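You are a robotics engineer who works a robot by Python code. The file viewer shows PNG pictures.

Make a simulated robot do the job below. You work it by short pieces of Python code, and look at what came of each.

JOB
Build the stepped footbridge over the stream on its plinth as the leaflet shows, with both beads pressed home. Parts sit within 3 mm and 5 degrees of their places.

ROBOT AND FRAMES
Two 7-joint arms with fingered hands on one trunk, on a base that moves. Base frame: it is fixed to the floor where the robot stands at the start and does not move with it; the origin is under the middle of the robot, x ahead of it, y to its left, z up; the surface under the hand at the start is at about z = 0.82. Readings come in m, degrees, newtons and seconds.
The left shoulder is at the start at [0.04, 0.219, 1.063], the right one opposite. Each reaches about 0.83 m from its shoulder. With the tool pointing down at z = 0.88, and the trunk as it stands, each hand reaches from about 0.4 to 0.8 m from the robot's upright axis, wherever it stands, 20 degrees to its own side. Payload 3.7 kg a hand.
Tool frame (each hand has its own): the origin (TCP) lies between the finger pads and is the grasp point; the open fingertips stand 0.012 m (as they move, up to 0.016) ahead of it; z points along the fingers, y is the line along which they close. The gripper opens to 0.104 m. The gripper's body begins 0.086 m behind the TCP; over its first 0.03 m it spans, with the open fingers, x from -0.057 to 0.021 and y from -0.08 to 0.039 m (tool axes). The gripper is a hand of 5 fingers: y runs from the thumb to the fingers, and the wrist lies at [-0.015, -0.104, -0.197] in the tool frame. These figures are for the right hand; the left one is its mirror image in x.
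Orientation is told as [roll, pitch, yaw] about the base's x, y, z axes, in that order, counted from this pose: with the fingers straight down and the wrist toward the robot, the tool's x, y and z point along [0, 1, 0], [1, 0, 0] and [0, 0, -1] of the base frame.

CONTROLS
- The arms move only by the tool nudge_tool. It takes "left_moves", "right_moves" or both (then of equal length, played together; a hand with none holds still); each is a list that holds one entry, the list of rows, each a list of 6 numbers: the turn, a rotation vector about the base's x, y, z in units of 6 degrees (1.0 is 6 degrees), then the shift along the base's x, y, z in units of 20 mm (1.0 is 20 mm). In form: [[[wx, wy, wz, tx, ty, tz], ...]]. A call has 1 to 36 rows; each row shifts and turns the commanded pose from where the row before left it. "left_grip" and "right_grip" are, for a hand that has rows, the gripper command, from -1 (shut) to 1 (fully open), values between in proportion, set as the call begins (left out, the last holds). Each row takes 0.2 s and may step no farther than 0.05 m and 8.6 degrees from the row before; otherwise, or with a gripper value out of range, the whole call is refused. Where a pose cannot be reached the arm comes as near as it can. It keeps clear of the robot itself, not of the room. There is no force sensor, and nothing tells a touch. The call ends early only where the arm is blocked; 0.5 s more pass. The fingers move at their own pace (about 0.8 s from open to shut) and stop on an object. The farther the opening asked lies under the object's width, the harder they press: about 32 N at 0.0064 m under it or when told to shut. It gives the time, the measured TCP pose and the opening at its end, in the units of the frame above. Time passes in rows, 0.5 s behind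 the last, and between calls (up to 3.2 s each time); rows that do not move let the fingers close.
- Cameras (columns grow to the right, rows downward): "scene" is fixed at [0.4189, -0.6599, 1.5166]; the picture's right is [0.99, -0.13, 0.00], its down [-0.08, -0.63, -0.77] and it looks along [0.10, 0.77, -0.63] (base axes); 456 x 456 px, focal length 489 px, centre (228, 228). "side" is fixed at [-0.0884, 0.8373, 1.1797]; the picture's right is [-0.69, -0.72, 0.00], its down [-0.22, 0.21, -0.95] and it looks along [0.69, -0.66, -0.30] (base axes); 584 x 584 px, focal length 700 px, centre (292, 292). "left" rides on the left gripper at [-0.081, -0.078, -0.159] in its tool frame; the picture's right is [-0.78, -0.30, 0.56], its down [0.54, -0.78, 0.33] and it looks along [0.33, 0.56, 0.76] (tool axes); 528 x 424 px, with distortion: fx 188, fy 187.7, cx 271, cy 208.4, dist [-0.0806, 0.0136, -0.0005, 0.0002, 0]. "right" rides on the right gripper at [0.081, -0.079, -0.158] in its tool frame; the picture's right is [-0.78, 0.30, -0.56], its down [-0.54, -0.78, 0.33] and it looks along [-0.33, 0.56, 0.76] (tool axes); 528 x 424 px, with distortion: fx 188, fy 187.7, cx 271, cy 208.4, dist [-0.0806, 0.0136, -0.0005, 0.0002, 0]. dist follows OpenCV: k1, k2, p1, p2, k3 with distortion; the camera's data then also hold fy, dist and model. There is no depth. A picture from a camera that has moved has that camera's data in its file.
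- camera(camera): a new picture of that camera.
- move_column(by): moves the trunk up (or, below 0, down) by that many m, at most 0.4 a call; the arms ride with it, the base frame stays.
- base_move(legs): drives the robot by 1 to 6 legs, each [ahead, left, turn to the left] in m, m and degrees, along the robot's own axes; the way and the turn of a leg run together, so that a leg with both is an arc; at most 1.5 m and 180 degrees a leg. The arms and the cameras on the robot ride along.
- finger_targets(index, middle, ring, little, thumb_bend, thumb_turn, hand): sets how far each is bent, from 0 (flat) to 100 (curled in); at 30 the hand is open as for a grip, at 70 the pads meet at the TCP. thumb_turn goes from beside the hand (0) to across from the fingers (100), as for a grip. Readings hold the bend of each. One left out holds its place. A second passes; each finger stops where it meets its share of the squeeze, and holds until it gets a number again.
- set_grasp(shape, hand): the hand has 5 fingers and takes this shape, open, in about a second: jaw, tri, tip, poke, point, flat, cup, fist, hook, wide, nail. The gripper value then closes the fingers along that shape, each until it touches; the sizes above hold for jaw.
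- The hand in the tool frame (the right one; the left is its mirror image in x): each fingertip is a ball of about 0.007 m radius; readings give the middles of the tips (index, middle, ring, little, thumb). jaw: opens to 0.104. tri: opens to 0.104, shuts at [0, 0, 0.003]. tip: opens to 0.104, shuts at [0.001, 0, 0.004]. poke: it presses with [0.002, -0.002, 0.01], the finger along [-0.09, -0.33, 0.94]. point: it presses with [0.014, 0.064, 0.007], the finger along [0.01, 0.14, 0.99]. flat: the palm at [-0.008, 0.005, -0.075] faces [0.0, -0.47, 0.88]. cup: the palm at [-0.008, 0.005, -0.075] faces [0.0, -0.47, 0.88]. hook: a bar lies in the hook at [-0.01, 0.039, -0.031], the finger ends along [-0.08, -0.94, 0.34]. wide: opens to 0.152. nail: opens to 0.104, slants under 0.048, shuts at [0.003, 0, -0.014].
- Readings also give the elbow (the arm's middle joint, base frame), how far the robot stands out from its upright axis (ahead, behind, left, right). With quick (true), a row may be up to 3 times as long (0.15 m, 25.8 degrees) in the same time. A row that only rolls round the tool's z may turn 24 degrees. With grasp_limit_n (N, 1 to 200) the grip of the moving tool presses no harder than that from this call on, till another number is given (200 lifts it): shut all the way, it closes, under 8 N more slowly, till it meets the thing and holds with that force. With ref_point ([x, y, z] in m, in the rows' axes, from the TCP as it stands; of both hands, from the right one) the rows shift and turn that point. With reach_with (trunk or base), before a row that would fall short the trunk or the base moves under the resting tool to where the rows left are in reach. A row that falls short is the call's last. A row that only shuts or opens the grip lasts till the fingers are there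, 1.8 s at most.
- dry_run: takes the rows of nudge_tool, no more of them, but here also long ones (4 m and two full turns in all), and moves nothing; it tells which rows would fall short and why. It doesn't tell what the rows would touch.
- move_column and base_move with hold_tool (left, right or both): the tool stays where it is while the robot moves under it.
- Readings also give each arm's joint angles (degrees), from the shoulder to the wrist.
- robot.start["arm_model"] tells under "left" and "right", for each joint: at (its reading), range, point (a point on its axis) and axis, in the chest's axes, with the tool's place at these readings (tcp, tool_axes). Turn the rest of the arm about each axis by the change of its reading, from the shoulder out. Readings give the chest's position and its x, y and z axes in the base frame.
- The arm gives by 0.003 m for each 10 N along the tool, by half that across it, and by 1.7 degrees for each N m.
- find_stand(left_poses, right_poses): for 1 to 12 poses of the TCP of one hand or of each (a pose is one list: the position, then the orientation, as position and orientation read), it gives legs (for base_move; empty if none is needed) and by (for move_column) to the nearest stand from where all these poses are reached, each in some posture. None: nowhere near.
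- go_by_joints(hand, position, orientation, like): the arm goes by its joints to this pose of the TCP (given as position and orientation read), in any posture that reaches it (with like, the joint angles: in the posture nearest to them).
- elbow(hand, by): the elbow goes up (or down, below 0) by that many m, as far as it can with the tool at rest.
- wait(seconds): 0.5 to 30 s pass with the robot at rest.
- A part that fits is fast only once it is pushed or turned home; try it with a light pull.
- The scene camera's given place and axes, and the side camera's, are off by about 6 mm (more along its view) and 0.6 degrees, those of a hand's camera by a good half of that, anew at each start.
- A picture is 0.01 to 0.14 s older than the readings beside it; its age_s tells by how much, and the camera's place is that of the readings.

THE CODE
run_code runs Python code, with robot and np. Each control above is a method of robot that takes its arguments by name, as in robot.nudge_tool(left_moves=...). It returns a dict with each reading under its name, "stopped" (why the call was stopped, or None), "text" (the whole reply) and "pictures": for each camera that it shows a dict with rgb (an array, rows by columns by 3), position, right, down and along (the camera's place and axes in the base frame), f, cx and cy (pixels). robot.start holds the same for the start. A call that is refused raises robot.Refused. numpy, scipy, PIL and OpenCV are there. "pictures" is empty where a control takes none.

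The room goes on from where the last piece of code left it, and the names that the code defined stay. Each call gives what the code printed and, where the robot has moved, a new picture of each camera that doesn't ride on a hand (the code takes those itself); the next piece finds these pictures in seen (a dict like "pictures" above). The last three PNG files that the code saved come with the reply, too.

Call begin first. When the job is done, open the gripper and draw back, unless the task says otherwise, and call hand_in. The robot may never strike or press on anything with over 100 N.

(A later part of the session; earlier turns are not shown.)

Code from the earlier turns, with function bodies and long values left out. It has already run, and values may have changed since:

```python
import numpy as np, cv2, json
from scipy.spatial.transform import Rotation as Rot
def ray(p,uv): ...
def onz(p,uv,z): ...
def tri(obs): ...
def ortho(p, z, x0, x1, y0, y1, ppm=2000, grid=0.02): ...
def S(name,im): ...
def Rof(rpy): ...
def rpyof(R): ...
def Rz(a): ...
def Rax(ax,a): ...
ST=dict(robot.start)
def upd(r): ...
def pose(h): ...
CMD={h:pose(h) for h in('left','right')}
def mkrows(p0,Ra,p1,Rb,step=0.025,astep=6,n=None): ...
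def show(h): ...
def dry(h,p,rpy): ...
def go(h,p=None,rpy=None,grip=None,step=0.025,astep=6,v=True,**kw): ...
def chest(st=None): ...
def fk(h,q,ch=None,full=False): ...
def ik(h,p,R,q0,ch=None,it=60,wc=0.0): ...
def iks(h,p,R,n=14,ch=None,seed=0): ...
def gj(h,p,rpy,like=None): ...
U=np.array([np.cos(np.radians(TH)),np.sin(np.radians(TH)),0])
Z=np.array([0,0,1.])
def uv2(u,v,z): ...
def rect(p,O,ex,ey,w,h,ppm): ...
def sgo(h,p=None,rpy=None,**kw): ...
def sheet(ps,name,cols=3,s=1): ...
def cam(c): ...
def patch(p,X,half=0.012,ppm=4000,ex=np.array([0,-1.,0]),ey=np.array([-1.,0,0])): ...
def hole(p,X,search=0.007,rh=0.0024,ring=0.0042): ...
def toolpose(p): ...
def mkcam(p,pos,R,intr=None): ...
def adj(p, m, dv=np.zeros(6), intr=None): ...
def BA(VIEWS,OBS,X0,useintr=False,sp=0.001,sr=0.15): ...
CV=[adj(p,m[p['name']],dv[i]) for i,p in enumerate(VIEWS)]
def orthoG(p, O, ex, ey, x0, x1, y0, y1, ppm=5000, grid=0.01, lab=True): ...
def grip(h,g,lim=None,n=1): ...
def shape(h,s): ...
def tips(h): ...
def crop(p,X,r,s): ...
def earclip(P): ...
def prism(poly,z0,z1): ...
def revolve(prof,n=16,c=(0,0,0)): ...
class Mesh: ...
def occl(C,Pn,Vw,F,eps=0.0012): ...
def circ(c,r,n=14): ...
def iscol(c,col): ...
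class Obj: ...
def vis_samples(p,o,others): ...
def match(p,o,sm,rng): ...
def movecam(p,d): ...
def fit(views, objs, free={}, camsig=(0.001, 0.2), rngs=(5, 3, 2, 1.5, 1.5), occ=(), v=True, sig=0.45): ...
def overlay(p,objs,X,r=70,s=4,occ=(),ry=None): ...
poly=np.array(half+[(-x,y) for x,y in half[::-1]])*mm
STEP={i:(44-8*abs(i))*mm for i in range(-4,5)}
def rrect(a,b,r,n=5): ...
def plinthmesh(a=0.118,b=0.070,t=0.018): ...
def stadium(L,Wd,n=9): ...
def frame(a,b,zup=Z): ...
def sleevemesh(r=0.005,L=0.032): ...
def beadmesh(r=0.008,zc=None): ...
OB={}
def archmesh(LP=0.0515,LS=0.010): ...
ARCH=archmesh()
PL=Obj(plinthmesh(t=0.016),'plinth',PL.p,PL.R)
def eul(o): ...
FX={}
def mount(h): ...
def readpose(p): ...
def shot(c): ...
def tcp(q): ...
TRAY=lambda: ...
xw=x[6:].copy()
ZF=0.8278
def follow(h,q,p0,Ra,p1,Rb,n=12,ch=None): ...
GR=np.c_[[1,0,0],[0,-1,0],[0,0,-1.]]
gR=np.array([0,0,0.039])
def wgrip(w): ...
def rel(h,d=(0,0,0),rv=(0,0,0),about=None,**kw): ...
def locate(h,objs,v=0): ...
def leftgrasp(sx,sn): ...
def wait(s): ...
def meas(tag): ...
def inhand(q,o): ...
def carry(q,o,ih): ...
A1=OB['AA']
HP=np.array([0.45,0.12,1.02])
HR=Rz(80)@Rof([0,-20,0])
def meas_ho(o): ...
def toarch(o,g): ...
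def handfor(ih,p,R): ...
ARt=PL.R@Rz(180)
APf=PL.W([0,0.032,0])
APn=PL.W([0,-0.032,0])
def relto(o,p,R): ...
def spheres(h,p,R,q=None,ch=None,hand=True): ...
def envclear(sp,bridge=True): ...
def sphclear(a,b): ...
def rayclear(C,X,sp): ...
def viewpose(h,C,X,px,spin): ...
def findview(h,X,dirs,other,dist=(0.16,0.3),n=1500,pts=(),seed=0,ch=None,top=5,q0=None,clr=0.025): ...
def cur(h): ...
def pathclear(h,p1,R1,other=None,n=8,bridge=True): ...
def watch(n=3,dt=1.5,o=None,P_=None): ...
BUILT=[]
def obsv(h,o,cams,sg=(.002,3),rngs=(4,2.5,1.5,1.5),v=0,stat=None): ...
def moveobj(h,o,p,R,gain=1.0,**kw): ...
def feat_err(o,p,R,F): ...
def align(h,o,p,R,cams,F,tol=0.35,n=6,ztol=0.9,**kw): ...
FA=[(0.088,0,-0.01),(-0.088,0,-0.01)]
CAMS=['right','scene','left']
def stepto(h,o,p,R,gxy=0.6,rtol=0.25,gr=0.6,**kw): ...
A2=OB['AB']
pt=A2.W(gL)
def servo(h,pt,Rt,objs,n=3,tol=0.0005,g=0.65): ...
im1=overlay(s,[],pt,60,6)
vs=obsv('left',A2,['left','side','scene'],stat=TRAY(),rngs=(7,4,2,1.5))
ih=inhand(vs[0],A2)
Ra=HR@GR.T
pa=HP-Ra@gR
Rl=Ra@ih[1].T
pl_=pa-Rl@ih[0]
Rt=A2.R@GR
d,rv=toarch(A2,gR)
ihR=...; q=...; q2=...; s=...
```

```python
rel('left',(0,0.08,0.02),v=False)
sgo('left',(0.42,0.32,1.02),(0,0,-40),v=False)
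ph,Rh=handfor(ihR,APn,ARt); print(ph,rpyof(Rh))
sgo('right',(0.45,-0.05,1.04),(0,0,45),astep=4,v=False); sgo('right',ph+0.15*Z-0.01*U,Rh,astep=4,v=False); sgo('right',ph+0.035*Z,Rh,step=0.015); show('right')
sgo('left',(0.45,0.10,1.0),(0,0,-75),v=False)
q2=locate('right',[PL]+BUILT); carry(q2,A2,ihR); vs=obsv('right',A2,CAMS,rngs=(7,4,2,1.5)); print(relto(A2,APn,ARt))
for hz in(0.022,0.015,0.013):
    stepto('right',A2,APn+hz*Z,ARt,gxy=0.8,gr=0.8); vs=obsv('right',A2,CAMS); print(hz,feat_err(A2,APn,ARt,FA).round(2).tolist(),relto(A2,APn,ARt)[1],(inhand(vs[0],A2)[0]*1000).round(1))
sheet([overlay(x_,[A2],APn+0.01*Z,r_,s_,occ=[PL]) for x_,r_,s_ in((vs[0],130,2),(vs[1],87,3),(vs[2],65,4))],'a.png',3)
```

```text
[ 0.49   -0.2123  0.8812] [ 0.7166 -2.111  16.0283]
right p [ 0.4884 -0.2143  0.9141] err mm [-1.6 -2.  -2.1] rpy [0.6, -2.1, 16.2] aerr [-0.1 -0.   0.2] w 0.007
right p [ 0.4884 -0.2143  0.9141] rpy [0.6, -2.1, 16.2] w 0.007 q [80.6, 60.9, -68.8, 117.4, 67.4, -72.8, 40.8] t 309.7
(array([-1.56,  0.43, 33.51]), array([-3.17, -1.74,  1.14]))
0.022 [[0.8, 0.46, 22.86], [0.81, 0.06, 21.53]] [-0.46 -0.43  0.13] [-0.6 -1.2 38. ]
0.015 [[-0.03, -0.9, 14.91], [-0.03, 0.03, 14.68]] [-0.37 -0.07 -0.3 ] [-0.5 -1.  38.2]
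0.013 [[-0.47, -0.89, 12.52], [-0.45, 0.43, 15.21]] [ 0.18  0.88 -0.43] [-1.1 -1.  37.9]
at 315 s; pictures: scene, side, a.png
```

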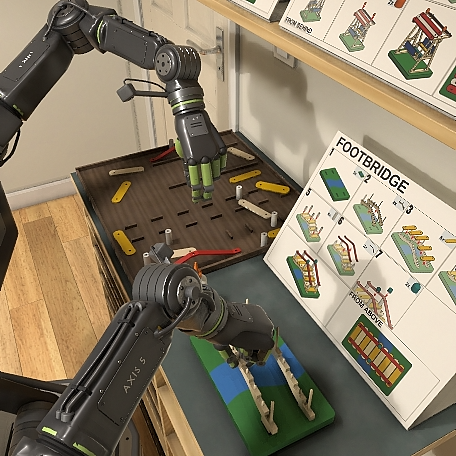

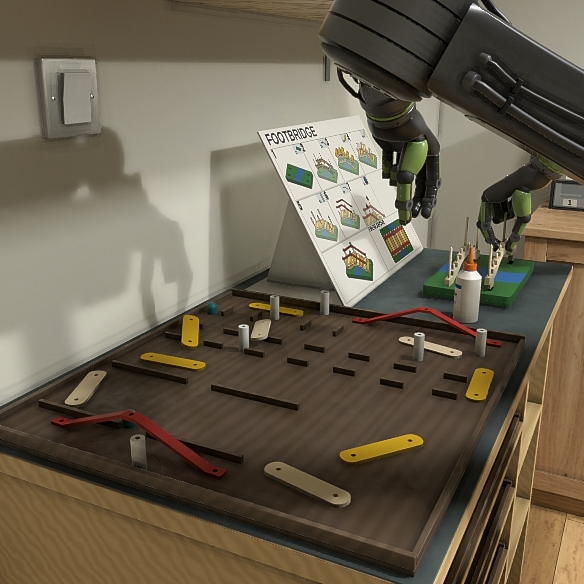

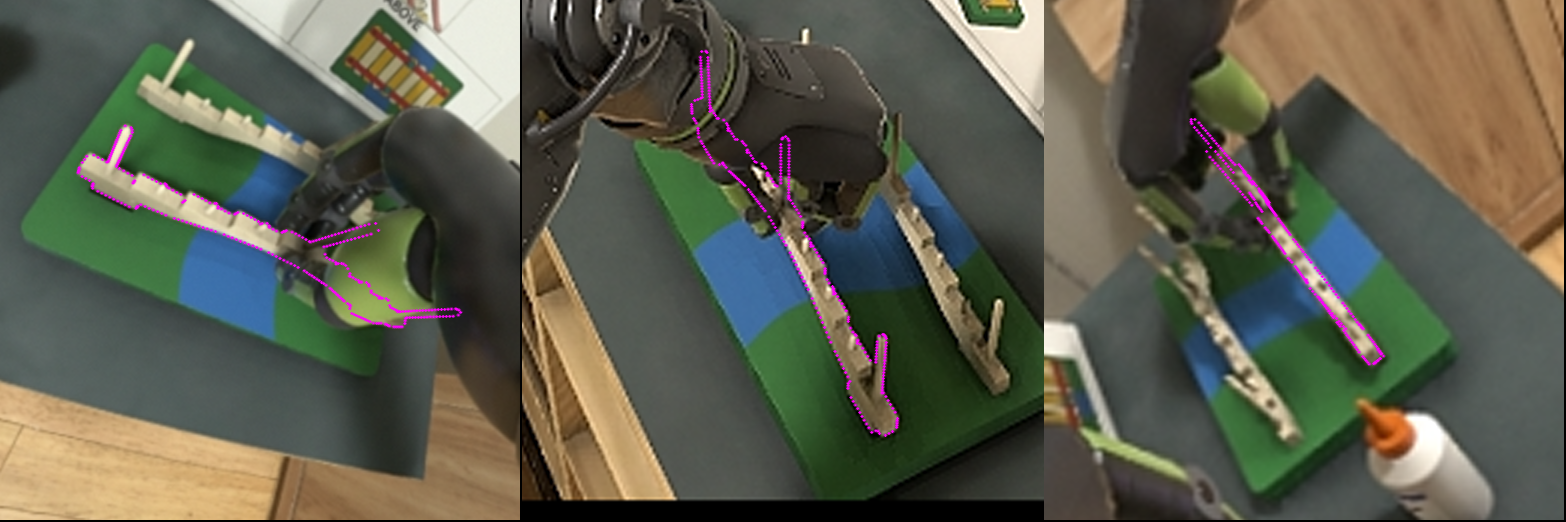

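```python
for i in range(5):
    stepto('right',A2,APn+0.012*Z,ARt); vs=obsv('right',A2,CAMS); e=feat_err(A2,APn,ARt,FA); print(e.round(2).tolist(),relto(A2,APn,ARt)[1],(inhand(vs[0],A2)[0]*1000).round(1))
    if np.abs(e[:,:2]).max()<0.55: break
for hz in(0.0095,0.007,0.004,0.001,-0.001):
    stepto('right',A2,APn+hz*Z,ARt,rtol=0.5)
    if A2.p[2]<APn[2]: A2.p[2]=APn[2]
    vs=obsv('right',A2,CAMS); e=feat_err(A2,APn,ARt,FA); print(hz,e.round(2).tolist(),relto(A2,APn,ARt)[1],(inhand(vs[0],A2)[0]*1000).round(1))
    if e[:,2].max()>hz*1000+2.2: print('lagging'); break
sheet([overlay(x_,[A2],APn+0.01*Z,r_,s_,occ=[PL]) for x_,r_,s_ in((vs[0],130,2),(vs[1],87,3),(vs[2],65,4))],'a.png',3)
```

```text
[[-0.73, -0.78, 11.25], [-0.7, 0.94, 13.82]] [ 0.    0.84 -0.56] [-1.4 -1.  37.9]
[[-0.27, -0.79, 11.92], [-0.27, 0.64, 12.55]] [-0.28  0.21 -0.47] [-1.5 -1.1 37.8]
[[-0.12, 0.38, 11.81], [-0.12, 0.4, 11.74]] [-0.07 -0.02 -0.01] [-1.4 -1.  37.8]
0.0095 [[0.54, -0.19, 9.27], [0.54, -0.42, 9.12]] [ 0.09 -0.05  0.08] [-1.4 -0.9 38. ]
0.007 [[0.44, 0.41, 7.11], [0.44, -0.23, 5.98]] [-0.02 -0.37  0.21] [-1.1 -0.9 38.1]
0.004 [[-0.24, 0.51, 5.34], [-0.23, -0.52, 3.24]] [ 0.67 -0.68  0.34] [-0.8 -1.1 38.5]
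0.001 [[0.51, 0.32, 2.0], [0.52, -0.65, 0.91]] [-0.09 -0.36  0.32] [-0.9 -1.  38.3]
-0.001 [[0.13, 0.5, 0.81], [0.14, -0.72, -0.32]] [-0.48 -0.37  0.4 ] [-0.9 -0.8 38.3]
at 320 s; pictures: scene, side, a.png
```

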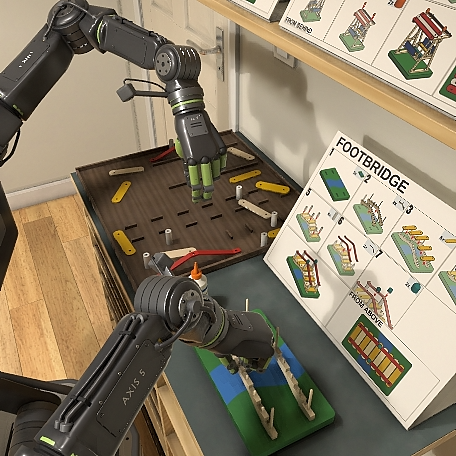

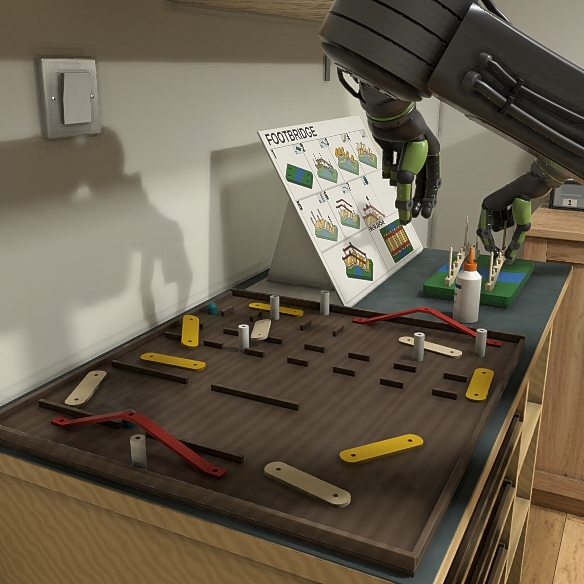

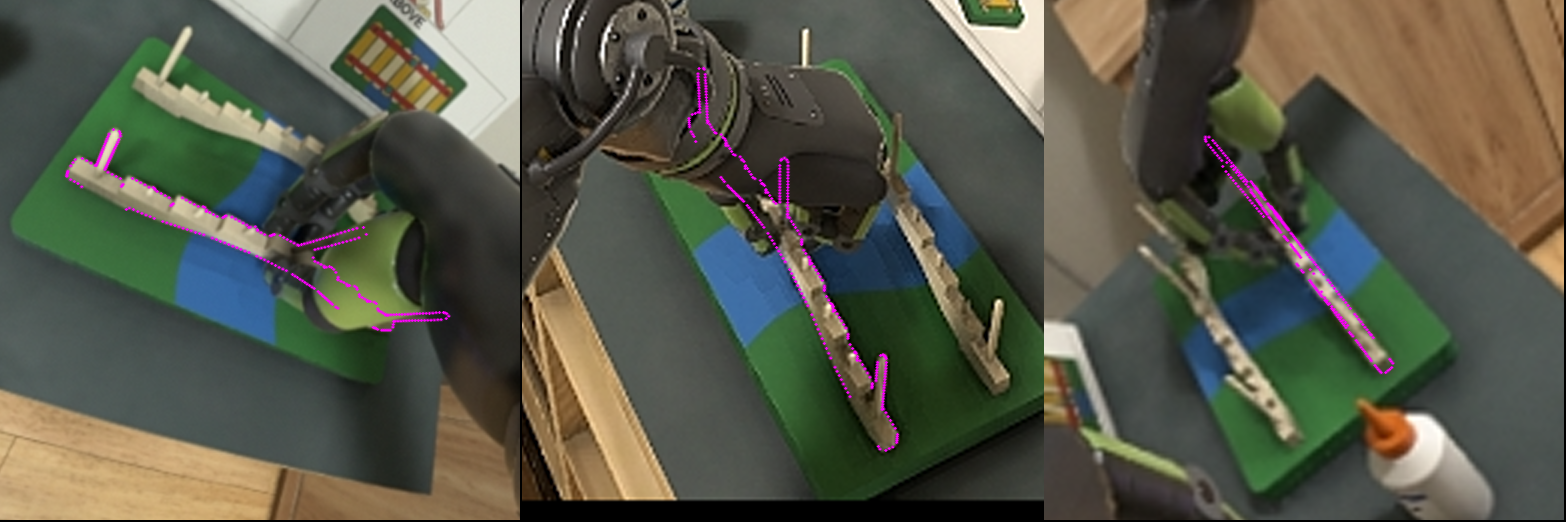

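```python
grip('right',wgrip(0.026)); rel('right',(0,0,0.085),step=0.012,v=False)
BUILT.append(A2)
sgo('left',(0.42,0.30,1.02),(0,0,-40),v=False)
vs=[]
for pos,rpy in [((0.58,-0.28,0.99),(0,0,35)),((0.52,-0.28,0.99),(0,-25,80)),((0.50,-0.33,0.96),(0,-30,45)),((0.50,-0.38,0.93),(0,-20,80))]:
    c=pathclear('right',pos,Rof(rpy),bridge=False); print(c)
    if c[0]>0.015 and sgo('right',pos,rpy,v=False): vs.append(shot('right'))
vs+=[shot('scene'),shot('side')]
fit(vs,[PL,A1,A2],{A1:[.001]*3+[2,1,1],A2:[.001]*3+[2,1,1]},v=1,rngs=(3,2,1.5,1.5)); print(relto(A1,APf,ARt),relto(A2,APn,ARt))
sheet([overlay(x_,[A1,A2],PL.p+0.03*Z,130,3,occ=[PL],ry=100) for x_ in vs[:4]],'a.png',2)
```

```text
(np.float64(0.1275350065446326), 'table')
(np.float64(0.14491532436440227), 'leaflet')
(np.float64(0.11632050807568875), 'table')
(np.float64(0.08779385241571827), 'table')
 fit 0p:305/375(0.10) 0w:213/283(0.15) 0w:210/253(0.19) 1p:201/360(0.19) 1w:240/318(0.08) 1w:237/308(0.15) 2p:208/335(0.20) 2w:173/339(0.10) 2w:231/299(0.13) 3p:197/317(0.18) 3w:126/300(0.18) 3w:197/295(0.17) 4p:319/356(0.10) 4w:279/295(0.22) 4w:230/292(0.15) 5p:261/350(0.18) 5w:163/237(0.36) 5w:162/221(0.30)
(array([ 0.06, -0.17,  0.22]), array([-0.68, -0.1 ,  0.04])) (array([ 0.17, -0.1 ,  0.09]), array([-0.68,  0.01,  0.22]))
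at 333 s; pictures: scene, side, a.png
```

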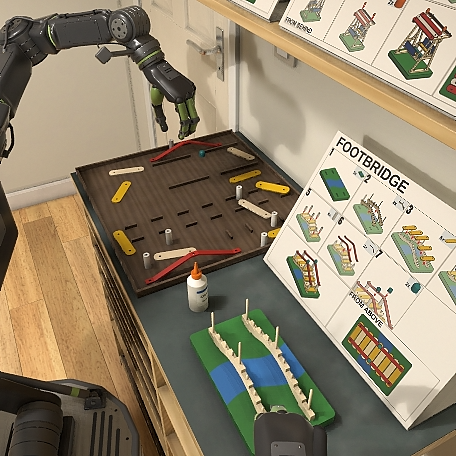

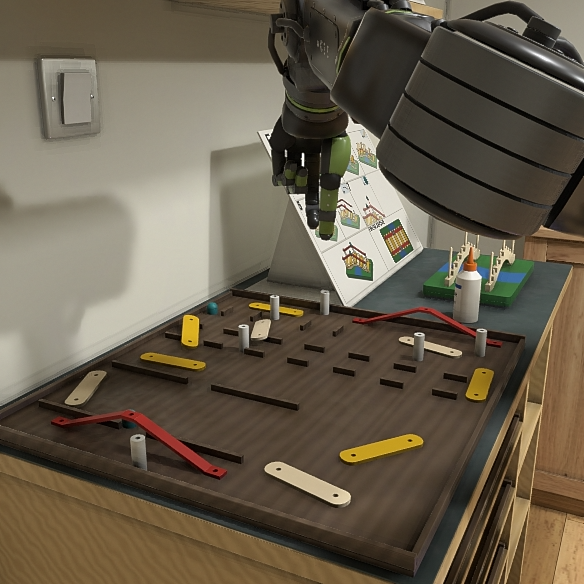

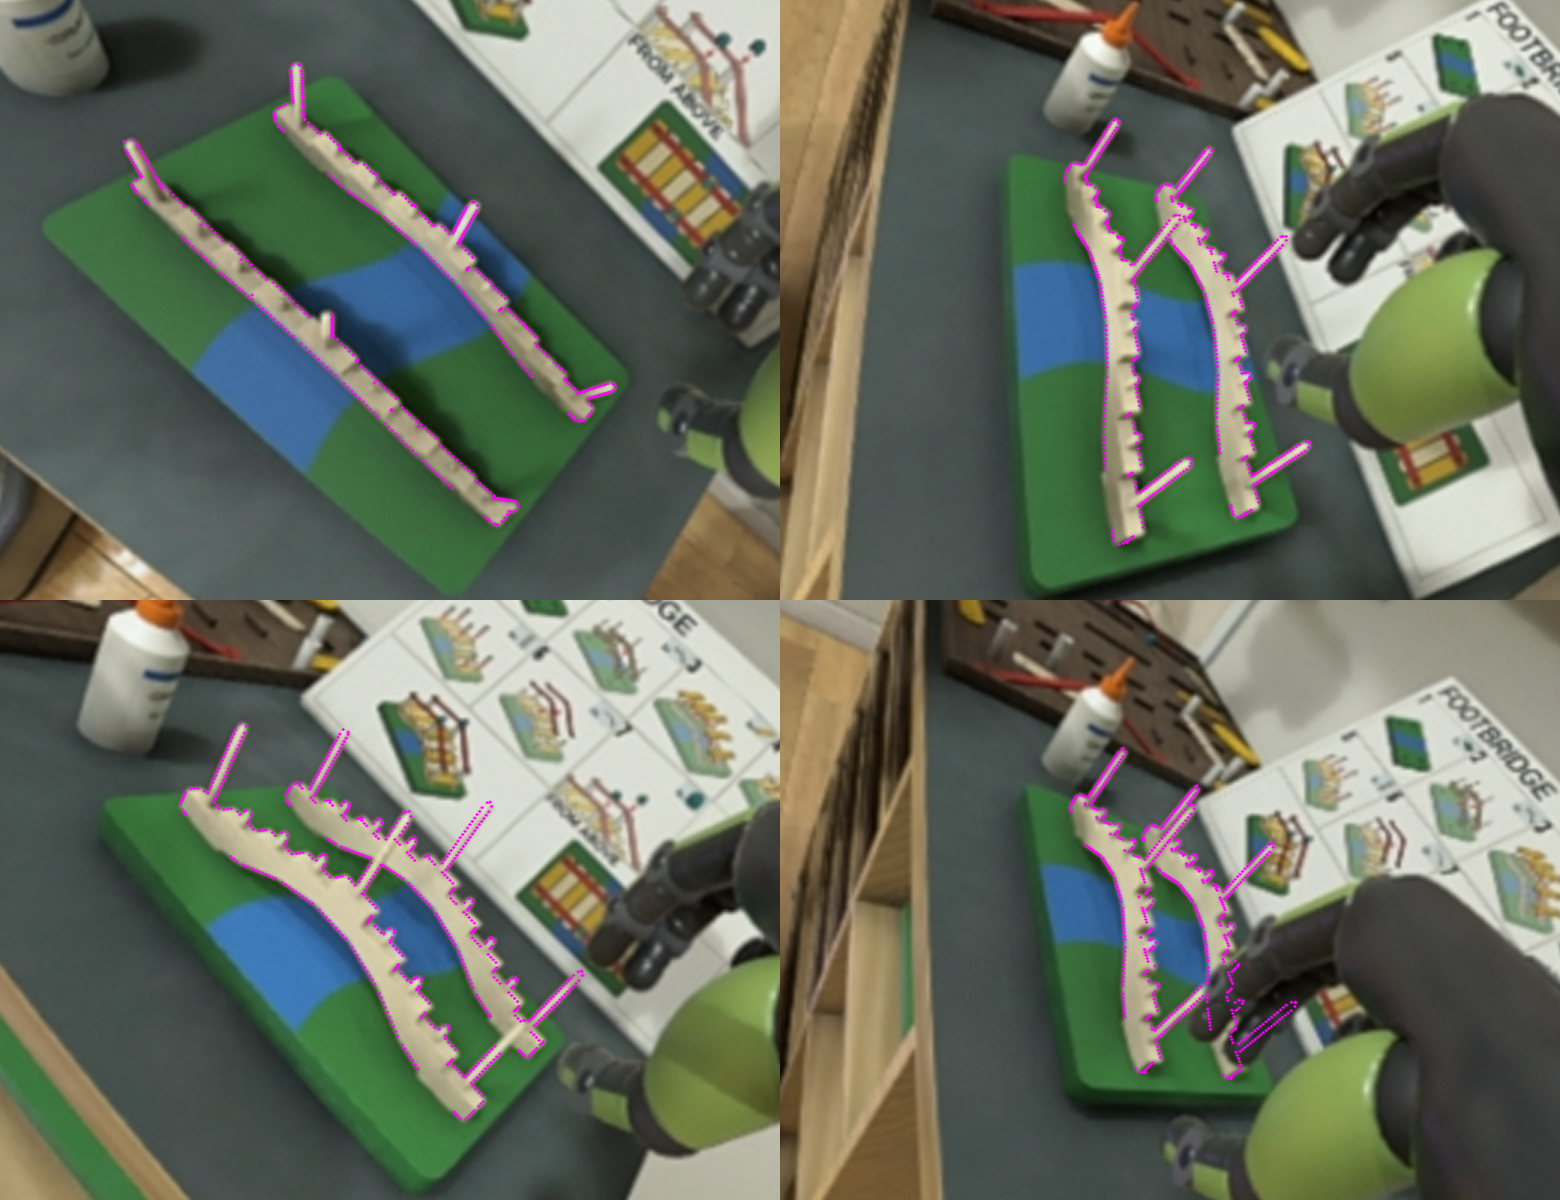

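```python
AA0=Obj(ARCH,'wood',np.array([0.5239,0.2388,0.8375])-xw,Rot.from_euler('xyz',[-89.4,-0.1,104.6],degrees=True).as_matrix())
fit([CV[i] for i in(4,5,6,7,17,18)],[AA0],{AA0:[.001]*3+[1]*3},camsig=(0.00005,0.01),v=0,rngs=(2,1.5))
ims=[]
for vi in(6,7,17):
    for (x0,z0) in((0,0.090),(0.096,0.058),(-0.024,0.041),(0.048,0.033)):
        ims.append(orthoG(CV[vi],AA0.p,AA0.R[:,0],AA0.R[:,2],x0-0.008,x0+0.008,z0-0.008,z0+0.008,20000,0.002))
sheet(ims,'a.png',4)
```

```text
at 333 s; pictures: a.png
```

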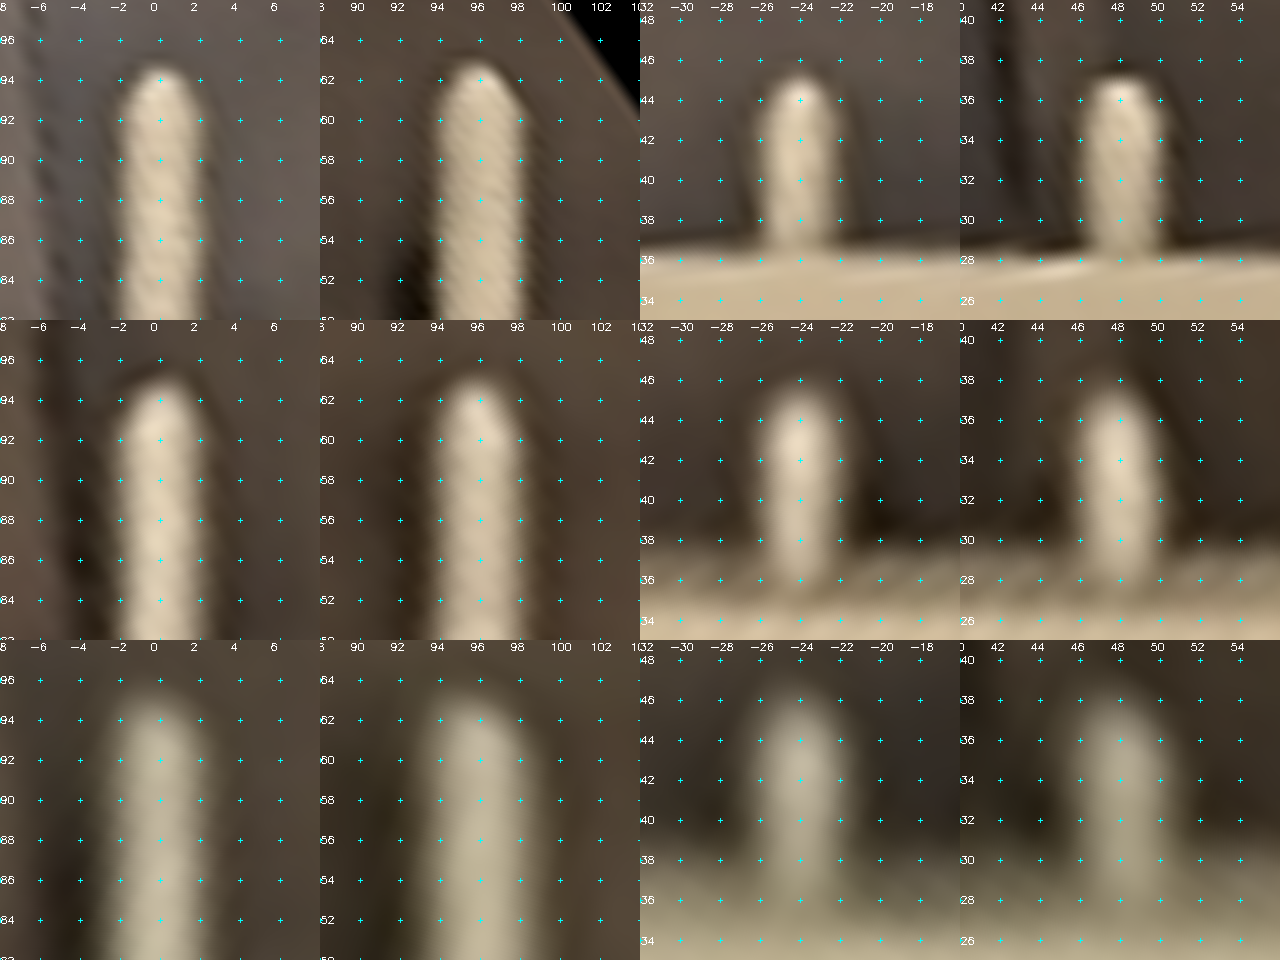

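```python
def archmesh(LP=0.0506,LS=0.009):
    av,af=prism(poly,-0.004,0.004); av=np.c_[av[:,0],-av[:,2],av[:,1]]
    parts=[(av,af)]
    for i in range(-4,5):
        L=LP if i%4==0 else LS
        parts.append(revolve([(0.002,0),(0.002,L-0.0023),(0.0009,L)],12,(i*0.024,0,STEP[i])))
    M=Mesh(parts); k=np.arange(len(M.F))<len(af); M.thin[k&(np.abs(M.N[:,1])<0.5)]=[0,0.008,0]; return M
ARCH=archmesh(); A1.m=ARCH; A2.m=ARCH
fit(vs,[PL,A1,A2],{A1:[.001]*3+[2,1,1],A2:[.001]*3+[2,1,1]},v=0,rngs=(2,1.5,1.5)); print(relto(A1,APf,ARt),relto(A2,APn,ARt))
TH=Rot.from_matrix(PL.R).as_euler('xyz',degrees=True)[2]+90; U=PL.R[:,1].copy(); V=-PL.R[:,0].copy(); print(TH,PL.p@U,PL.p@V)
def BP(i,z=0,u=0): return PL.p+i*0.024*V+u*U+z*Z
c0,A0=chest()
for d in(0.1,0.15,0.2,0.25):
    ch=(c0-d*V,A0); out=[]
    for h,i,yaw,tilt in(('left',-4,TH-90,0),('left',4,TH-90,0),('left',3,TH-90,-18),('left',-1,TH-90,18),('left',0,TH,0),('right',1,TH+90,18),('right',-3,TH+90,-18),('right',4,TH+90,0),('right',0,TH,0)):
        q0=[60,30,-50,90,84,-63,-7] if h=='left' else [85,38,-73,65,117,-95,-79]
        q,e,mg=ik(h,BP(i,0.06),Rz(yaw)@Rof([0,tilt,0]),q0,ch,it=50,wc=0.4); out.append('%s%d:%s'%(h[0],i,'%d(e%d)'%(mg,q[3]) if e<1e-3 else 'X'))
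    for h,n in(('left','N1'),('left','Y1'),('left','Y2'),('left','Y3'),('left','N4'),('left','Y5'),('right','N2'),('right','N3')):
        yaw=eul(OB[n])[2]+90; best='X'
        for y in(yaw-360,yaw-180,yaw,yaw+180):
            if (-115<y<85 if h=='left' else -20<y<130):
                q0=[30,70,-20,100,84,-80,0] if h=='left' else [85,18,-73,65,90,-80,0]
                q,e,mg=ik(h,OB[n].p+0.005*Z,Rof([0,0,y]),q0,ch,it=50,wc=0.4)
                if e<1e-3: best='%d@%d'%(mg,y)
        out.append(h[0]+n+':'+best)
    print(d,' '.join(out))
print('base front',tri([(FX['scene'],(141,436)),(CV[13],(637-528,215))]), onz(FX['scene'],[(152,440),(113,300)],0.0)@U, onz(FX['scene'],[(141,436),(128,398)],0.15)@U)
print('cabinet',onz(CV[10],[(280,327),(281,400),(370,390)],0.0))
```

```text
(array([ 0.05, -0.07,  0.33]), array([-0.45, -0.03,  0.02])) (array([ 0.11, -0.06,  0.18]), array([-0.58,  0.03,  0.2 ]))
19.210662173926792 0.4239286476257762 -0.36211375697595843
0.1 l-4:15(e57) l4:42(e101) l3:37(e106) l-1:17(e58) l0:16(e81) r1:28(e84) r-3:16(e61) r4:33(e84) r0:28(e115) lN1:44@41 lY1:5@-66 lY2:27@52 lY3:32@-70 lN4:25@-83 lY5:16@-18 rN2:X rN3:19@96
0.15 l-4:25(e72) l4:35(e108) l3:30(e113) l-1:27(e73) l0:24(e94) r1:30(e84) r-3:21(e70) r4:35(e85) r0:27(e116) lN1:47@41 lY1:X lY2:29@52 lY3:30@-70 lN4:19@-83 lY5:17@-18 rN2:X rN3:11@96
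0.2 l-4:34(e84) l4:29(e114) l3:26(e117) l-1:36(e85) l0:25(e105) r1:31(e84) r-3:26(e76) r4:35(e84) r0:28(e115) lN1:43@41 lY1:X lY2:32@52 lY3:28@-70 lN4:12@-83 lY5:17@-18 rN2:X rN3:2@96
0.25 l-4:43(e94) l4:25(e118) l3:23(e120) l-1:36(e94) l0:25(e115) r1:31(e81) r-3:31(e81) r4:29(e82) r0:30(e113) lN1:25@41 lY1:X lY2:35@52 lY3:25@-70 lN4:X lY5:18@-18 rN2:X rN3:X
base front (array([ 0.315 , -0.1454,  0.5832]), [array([ 5.5, -0. ]), array([-6. , -0.8])]) [0.3047 0.363 ] [0.2677 0.2711]
cabinet [[ 0.4682 -0.9226  0.    ]
 [ 0.0338 -1.0946  0.    ]
 [ 0.2223 -2.1842  0.    ]]
at 333 s; pictures: none, as the robot has not moved
```

```python
go('right',(0.46,-0.34,1.03),(0,0,50),v=False)
def bmove(dv,du=0.0):
    x,y,hd=ST['robot x, y, heading']; d=Rz(-hd)@(dv*V+du*U); old={h:pose(h) for h in('left','right')}
    r=upd(robot.base_move(legs=[[float(d[0]),float(d[1]),0.0]])); x2,y2,h2=ST['robot x, y, heading']; print('base',(x,y,hd),'->',(x2,y2,h2),'u,v',np.array([x2,y2,0])@U,np.array([x2,y2,0])@V)
    dR=Rz(h2-hd)
    for h in('left','right'):
        p,R=CMD[h]; CMD[h]=(dR@(p-[x,y,0])+[x2,y2,0],dR@R); print(h,'read-cmd',((pose(h)[0]-CMD[h][0])*1000).round(1))
    return r
bmove(-0.11,-0.003)
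def framechk():
    for h in('left','right'):
        q=shot(h); q['sig']=(0.01,1); fit([q],TRAY()+[PL]+BUILT,rngs=(8,5,3,2,1.5),v=0); t,R=tcp(q); print(h,'vis-read',((t-q['read'][0])*1000).round(1),np.degrees(Rot.from_matrix(R@q['read'][1].T).as_rotvec()).round(2),'sd',q['sd'].round(2))
framechk()
q=locate('left',TRAY()); S('a.png',ortho(q,0.8308,0.22,0.42,0.08,0.28,3000,0.02))
```

```text
base (-0.0026, -0.0013, -0.1) -> (0.0353, -0.1036, 0.4) u,v -0.0007544656020399024 -0.109446246082976
left read-cmd [-2.  -4.4 -2.3]
right read-cmd [-6.4 -4.8 -0.4]
left vis-read [0.2 0.3 1. ] [-0.08  0.05 -0.04] sd [0.23 0.12 0.17 0.02 0.07 0.01]
right vis-read [ 1.5  0.3 -0.3] [-0.    0.02  0.03] sd [0.29 0.22 0.48 0.03 0.05 0.03]
at 336 s; pictures: scene, side, a.png
```

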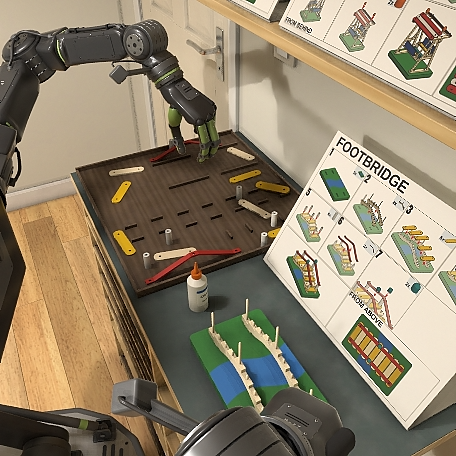

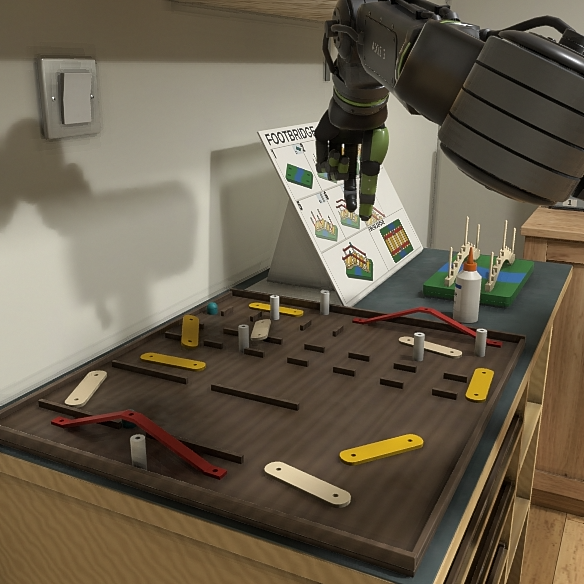

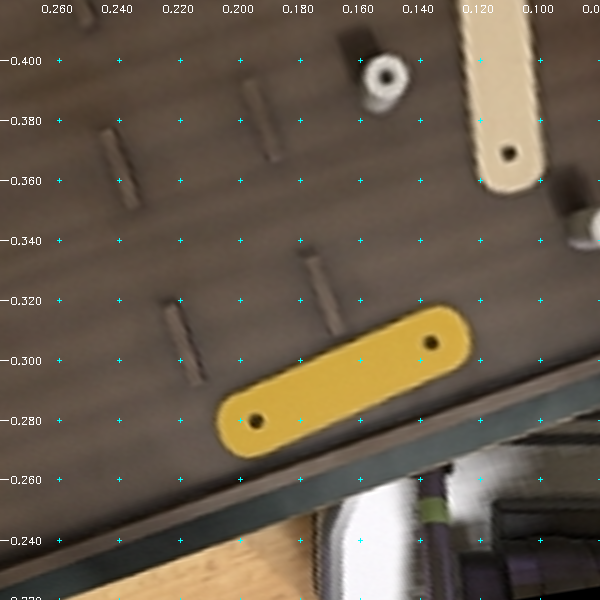

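```python
for h in('left','right'): CMD[h]=shot(h)['read']
a=np.array([0.2797,0.1948,0.8308]); b=np.array([0.306,0.1365,0.8308]); OB['Y4'].p=(a+b)/2-0.003*Z; OB['Y4'].R=frame(a,b); OB['Y4'].gone=False
def refit(n,cams=('left','side','scene'),sg=(.003,.003,.0002,.2,.2,3)):
    o=OB[n]; old=o.copy(); vs=[shot(c) for c in cams]; fit(vs,list(set(TRAY()+[o])),{o:list(sg)},v=0,rngs=(4,2.5,1.5)); print(n,'moved',relto(o,old.p,old.R),'at',o.p,eul(o)); return vs
refit('Y4')
def flat(o): o.R=Rz(eul(o)[2]); o.p[2]=ZF
for n in('Y1','Y3','Y4','Y5','N1','N3','N4'): print(n,OB[n].p[2],end=' ')
o=OB['Y5']; yaw=eul(o)[2]+90; print(yaw)
shape('left','nail'); grip('left',wgrip(0.033),lim=5)
Rt=Rof([0,0,yaw]); NC={'left':np.array([-0.0017,-0.0003,0]),'right':np.array([0.0017,-0.0003,0])}
pt=np.r_[o.p[:2],ZF]-Rt@NC['left']
sgo('left',pt+0.09*Z,Rt,v=False); go('left',pt+0.01*Z,Rt,v=False)
q=servo('left',pt+0.002*Z,Rt,TRAY()); print(ST['left_gripper_width'],tips('left')[[0,4]]*1000)
ims=[overlay(shot('side'),[],pt,60,6)]
for i in range(4):
    rel('left',(0,0,-0.0025),v=False); q=locate('left',TRAY()); print('z-floor',round((tcp(q)[0][2]-ZF)*1000,2),'cmd',round((CMD['left'][0][2]-ZF)*1000,2),(tips('left')[[0,4]]*1000).round(1).tolist())
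ims+=[overlay(shot('side'),[],pt,60,6),overlay(q,[o],pt,60,6)]
sheet(ims,'a.png',2)
```

```text
Y4 moved (array([ 0.21, -0.18,  0.1 ]), array([ 0.02, -0.01, -0.19])) at [0.2928 0.1654 0.8279] [  0.   -0.  -65.9]
Y1 0.8284386288833224 Y3 0.8279629946601552 Y4 0.8278998844187682 Y5 0.8282401975457133 N1 0.82811434895497 N3 0.8279536109097471 N4 0.8284205639951777 -18.200000000000003
  servo 3 err mm [-0.13 -0.23 -0.24] deg [-0.05  0.12 -0.1 ] sd [0.07 0.1  0.1 ]
0.0329 [[ -2.8  24.4 -13.2]
 [ -2.4 -24.7 -15.1]]
z-floor 0.54 cmd -1.36 [[-2.8, 24.4, -13.2], [-2.4, -24.7, -15.1]]
z-floor -2.06 cmd -3.86 [[-2.8, 24.4, -13.2], [-2.4, -24.7, -15.1]]
z-floor -4.35 cmd -6.36 [[-2.8, 24.4, -13.2], [-2.4, -24.7, -15.1]]
z-floor -6.96 cmd -8.86 [[-2.8, 24.4, -13.2], [-2.4, -24.7, -15.1]]
at 348 s; pictures: scene, side, a.png
```

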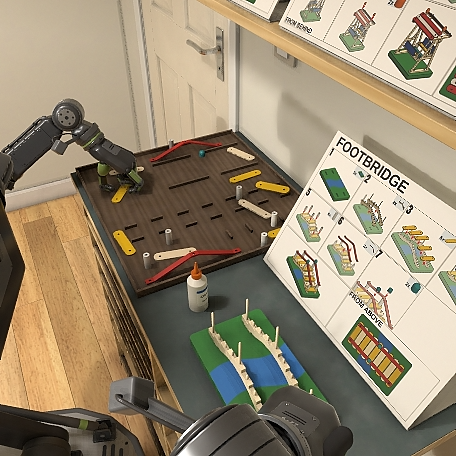

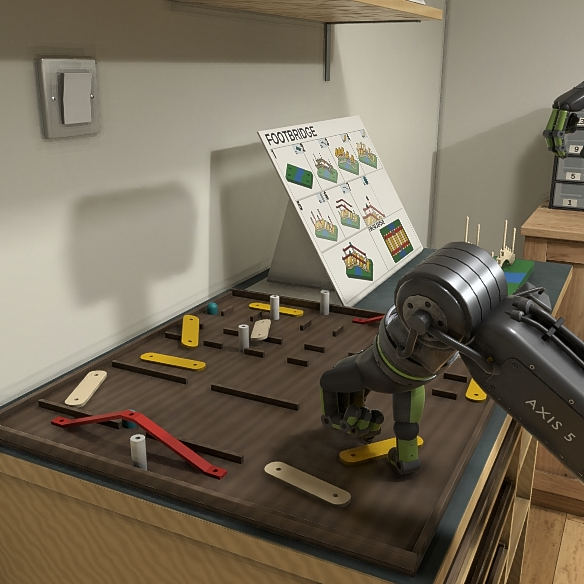

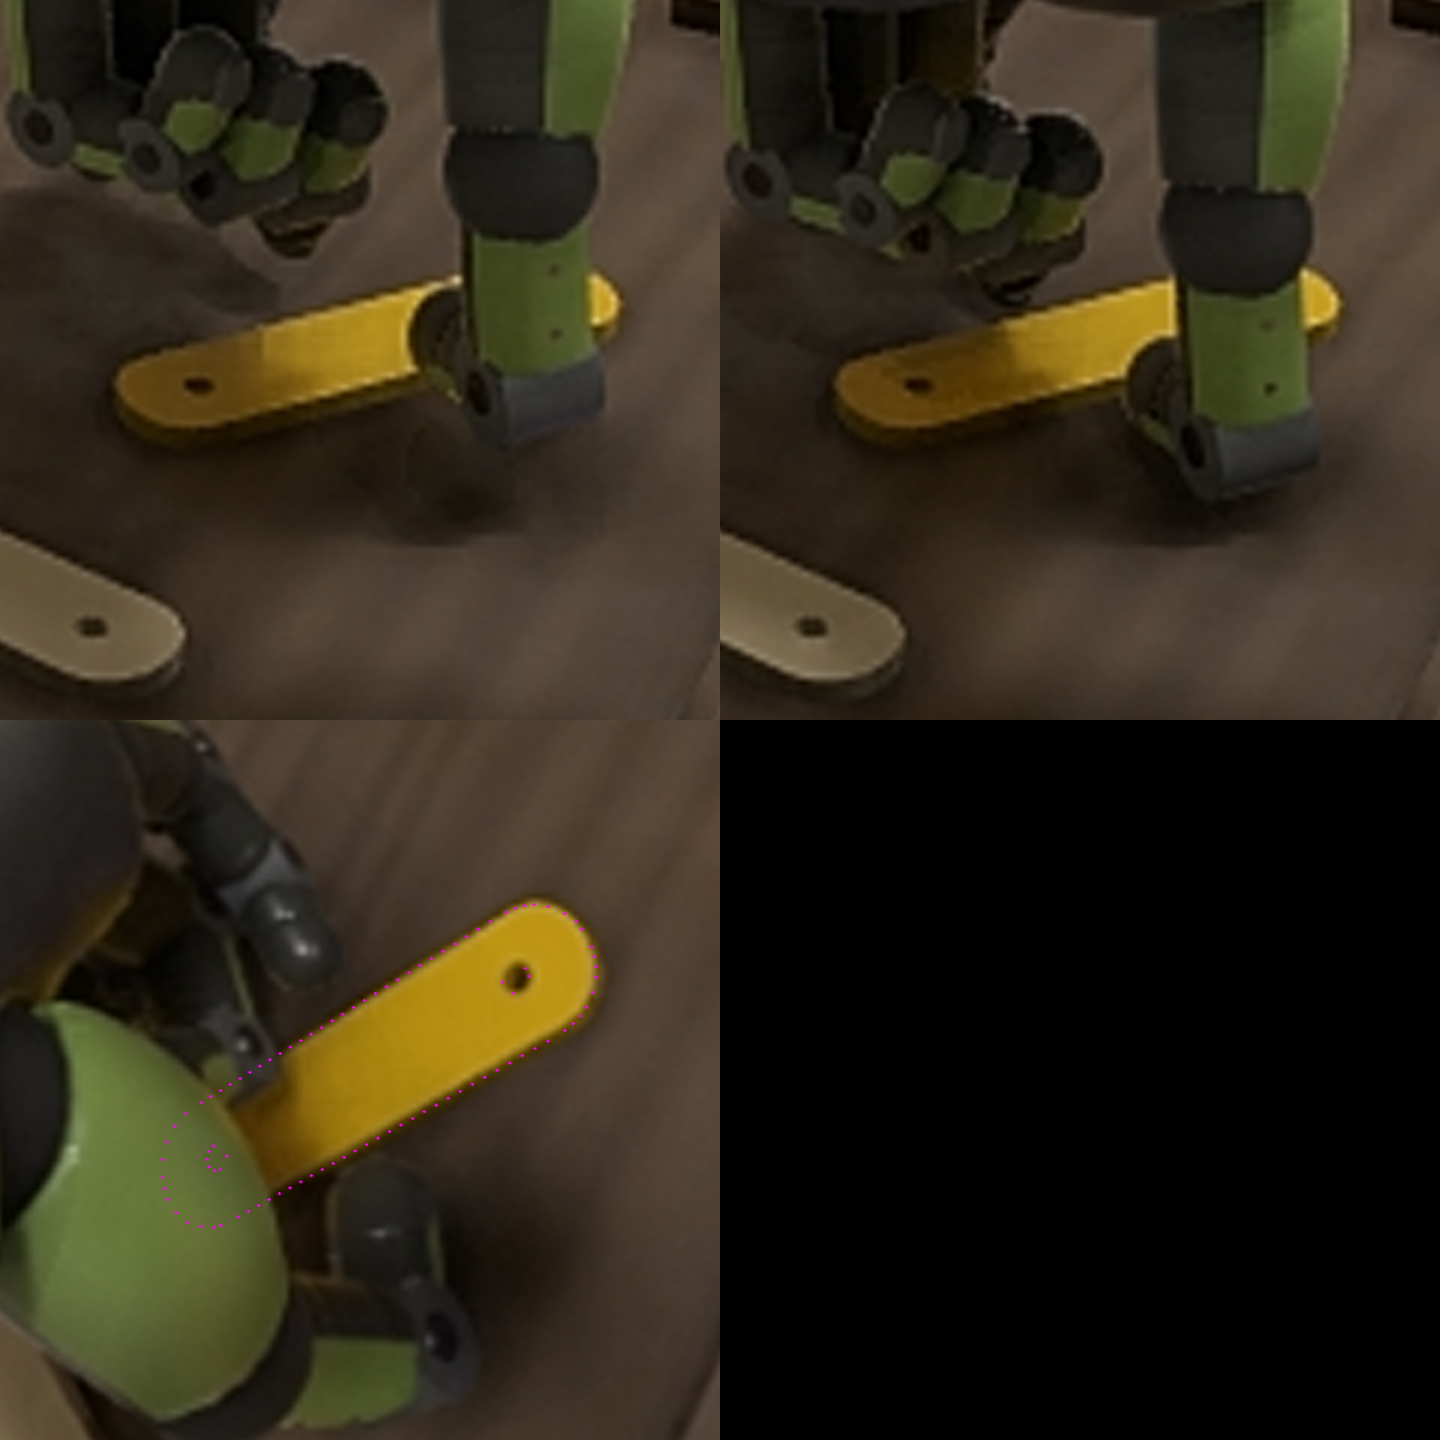

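```python
rel('left',(0,0,-0.0015),v=False); q=locate('left',TRAY()); print('z-floor',round((tcp(q)[0][2]-ZF)*1000,2),'cmd',round((CMD['left'][0][2]-ZF)*1000,2),(tips('left')[[0,4]]*1000).round(1).tolist())
grip('left',-1,lim=5); print(ST['left_gripper_width'],(tips('left')[[0,4]]*1000).round(1).tolist())
o.gone=True
def ihs(q,o):
    ih=inhand(q,o); Rr=ih[1]; 
    if Rr[0,0]<0: Rr=Rr@Rz(180)
    return (ih[0]*1000).round(1),np.degrees(Rot.from_matrix(Rr@np.diag([1,-1,-1.])).as_rotvec()).round(1)
vs=obsv('left',o,['left','side'],stat=TRAY(),sg=(.003,8)); print(ihs(vs[0],o),o.p,eul(o)); ih=inhand(vs[0],o)
ims=[overlay(vs[1],[o],pt,60,5)]
rel('left',(0,0,0.016),step=0.008,v=False)
q=locate('left',TRAY()); carry(q,o,ih); vs=obsv('left',o,['left','side'],stat=TRAY(),sg=(.003,8),rngs=(7,4,2,1.5)); print(ihs(vs[0],o),o.p,eul(o),ST['left_gripper_width'])
ims+=[overlay(vs[1],[o],pt+0.01*Z,60,5),overlay(vs[0],[o],pt+0.016*Z,60,5)]
sheet(ims,'a.png',3)
```

```text
z-floor -7.5 cmd -10.36 [[-2.8, 24.4, -13.2], [-2.4, -24.7, -15.1]]
0.0175 [[-2.7, 14.9, -12.6], [-2.1, -18.7, -15.3]]
(array([-1.9, -2.1, -8.3]), array([1.6, 0.1, 0.1])) [0.2781 0.3603 0.8285] [  -1.4    0.2 -108.2]
(array([-2.2, -1.6, -7.4]), array([ 1.5,  7.3, -1.5])) [0.2781 0.3606 0.8418] [  -1.3    7.4 -106.7] 0.0162
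at 350 s; pictures: scene, side, a.png
```

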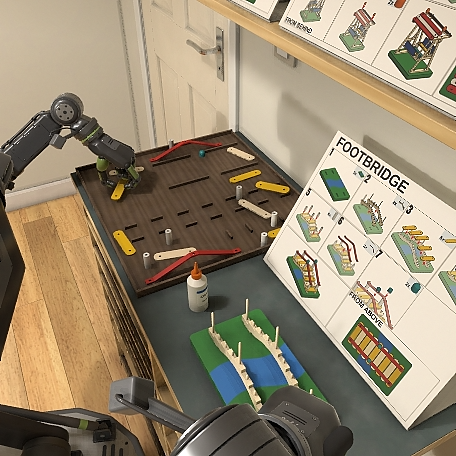

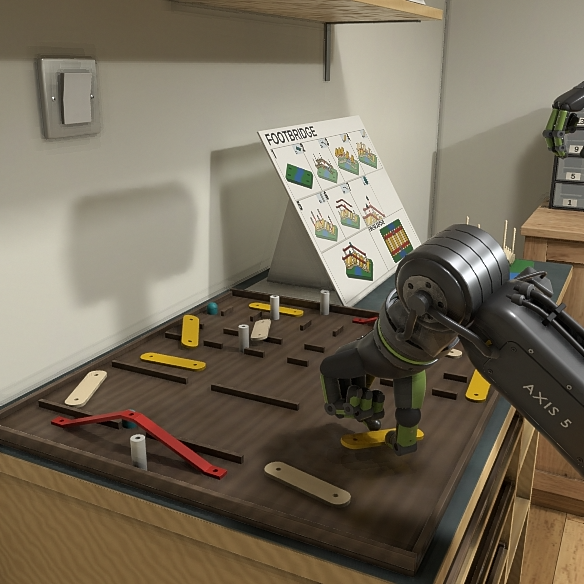

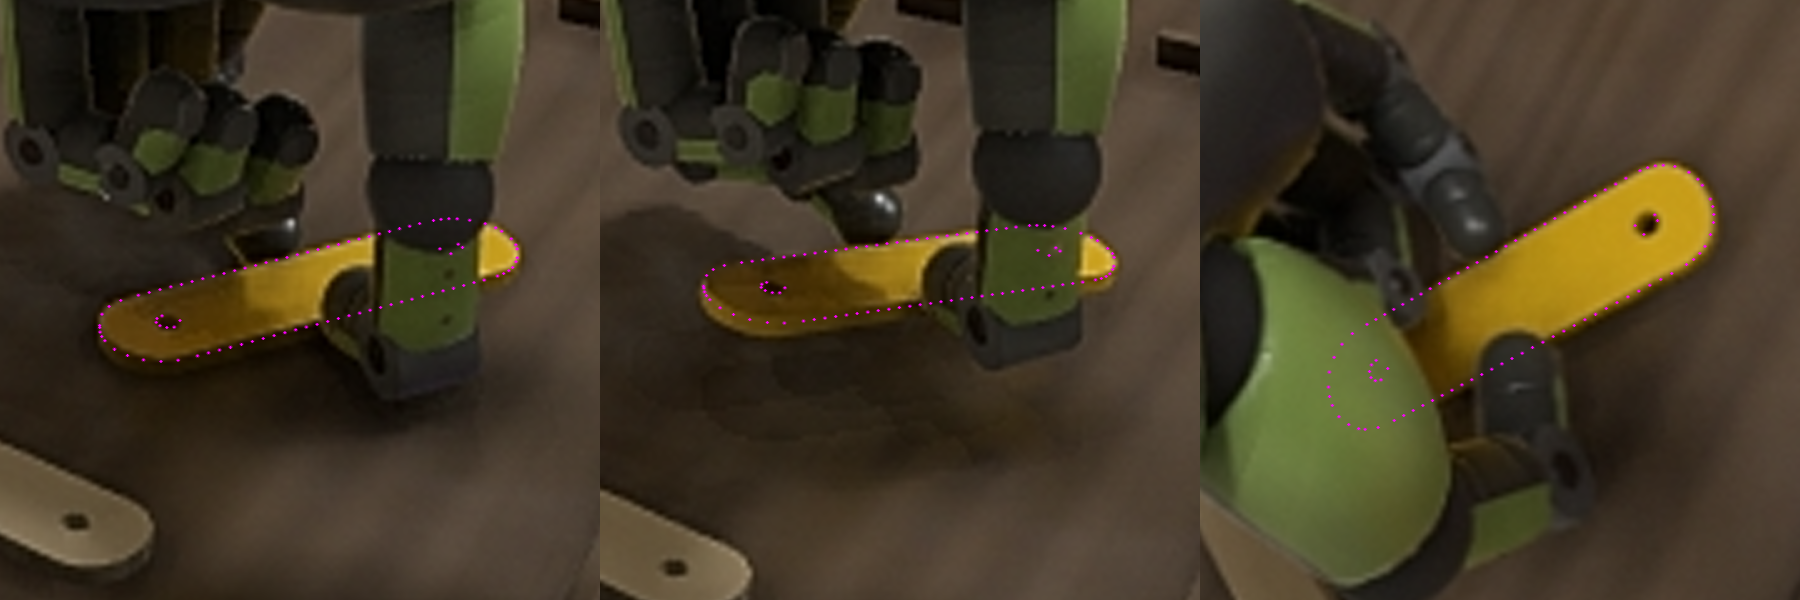

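```python
for i in range(5):
    wait(2); vs=obsv('left',o,['left','side'],stat=TRAY(),sg=(.003,8),rngs=(7,4,2,1.5)); print(ihs(vs[0],o),ST['left_gripper_width'],(tips('left')[[0,4]]*1000).round(1).tolist())
sheet([overlay(vs[1],[o],pt+0.01*Z,60,5),overlay(vs[0],[o],pt+0.016*Z,60,5)],'a.png',3)
```

```text
(array([-2.2, -1.7, -7.7]), array([ 2.2,  7.8, -1.8])) 0.0161 [[-2.7, 14.9, -12.6], [-3.4, -17.0, -15.2]]
(array([-1.8, -2.1, -7.4]), array([0.6, 8.9, 0.2])) 0.0158 [[-2.7, 14.9, -12.6], [-2.3, -16.3, -14.2]]
(array([-1.8, -2.1, -7.3]), array([0.1, 8.9, 0.4])) 0.0158 [[-2.7, 14.9, -12.6], [-2.3, -16.3, -14.2]]
(array([-1.8, -2.1, -7.4]), array([0.2, 9. , 0.4])) 0.0158 [[-2.7, 14.9, -12.6], [-2.3, -16.3, -14.2]]
(array([-2.4, -2.1, -7.4]), array([ 0.6,  8.7, -2.5])) 0.0158 [[-2.7, 14.9, -12.6], [-3.2, -16.6, -14.0]]
at 360 s; pictures: scene, side, a.png
```

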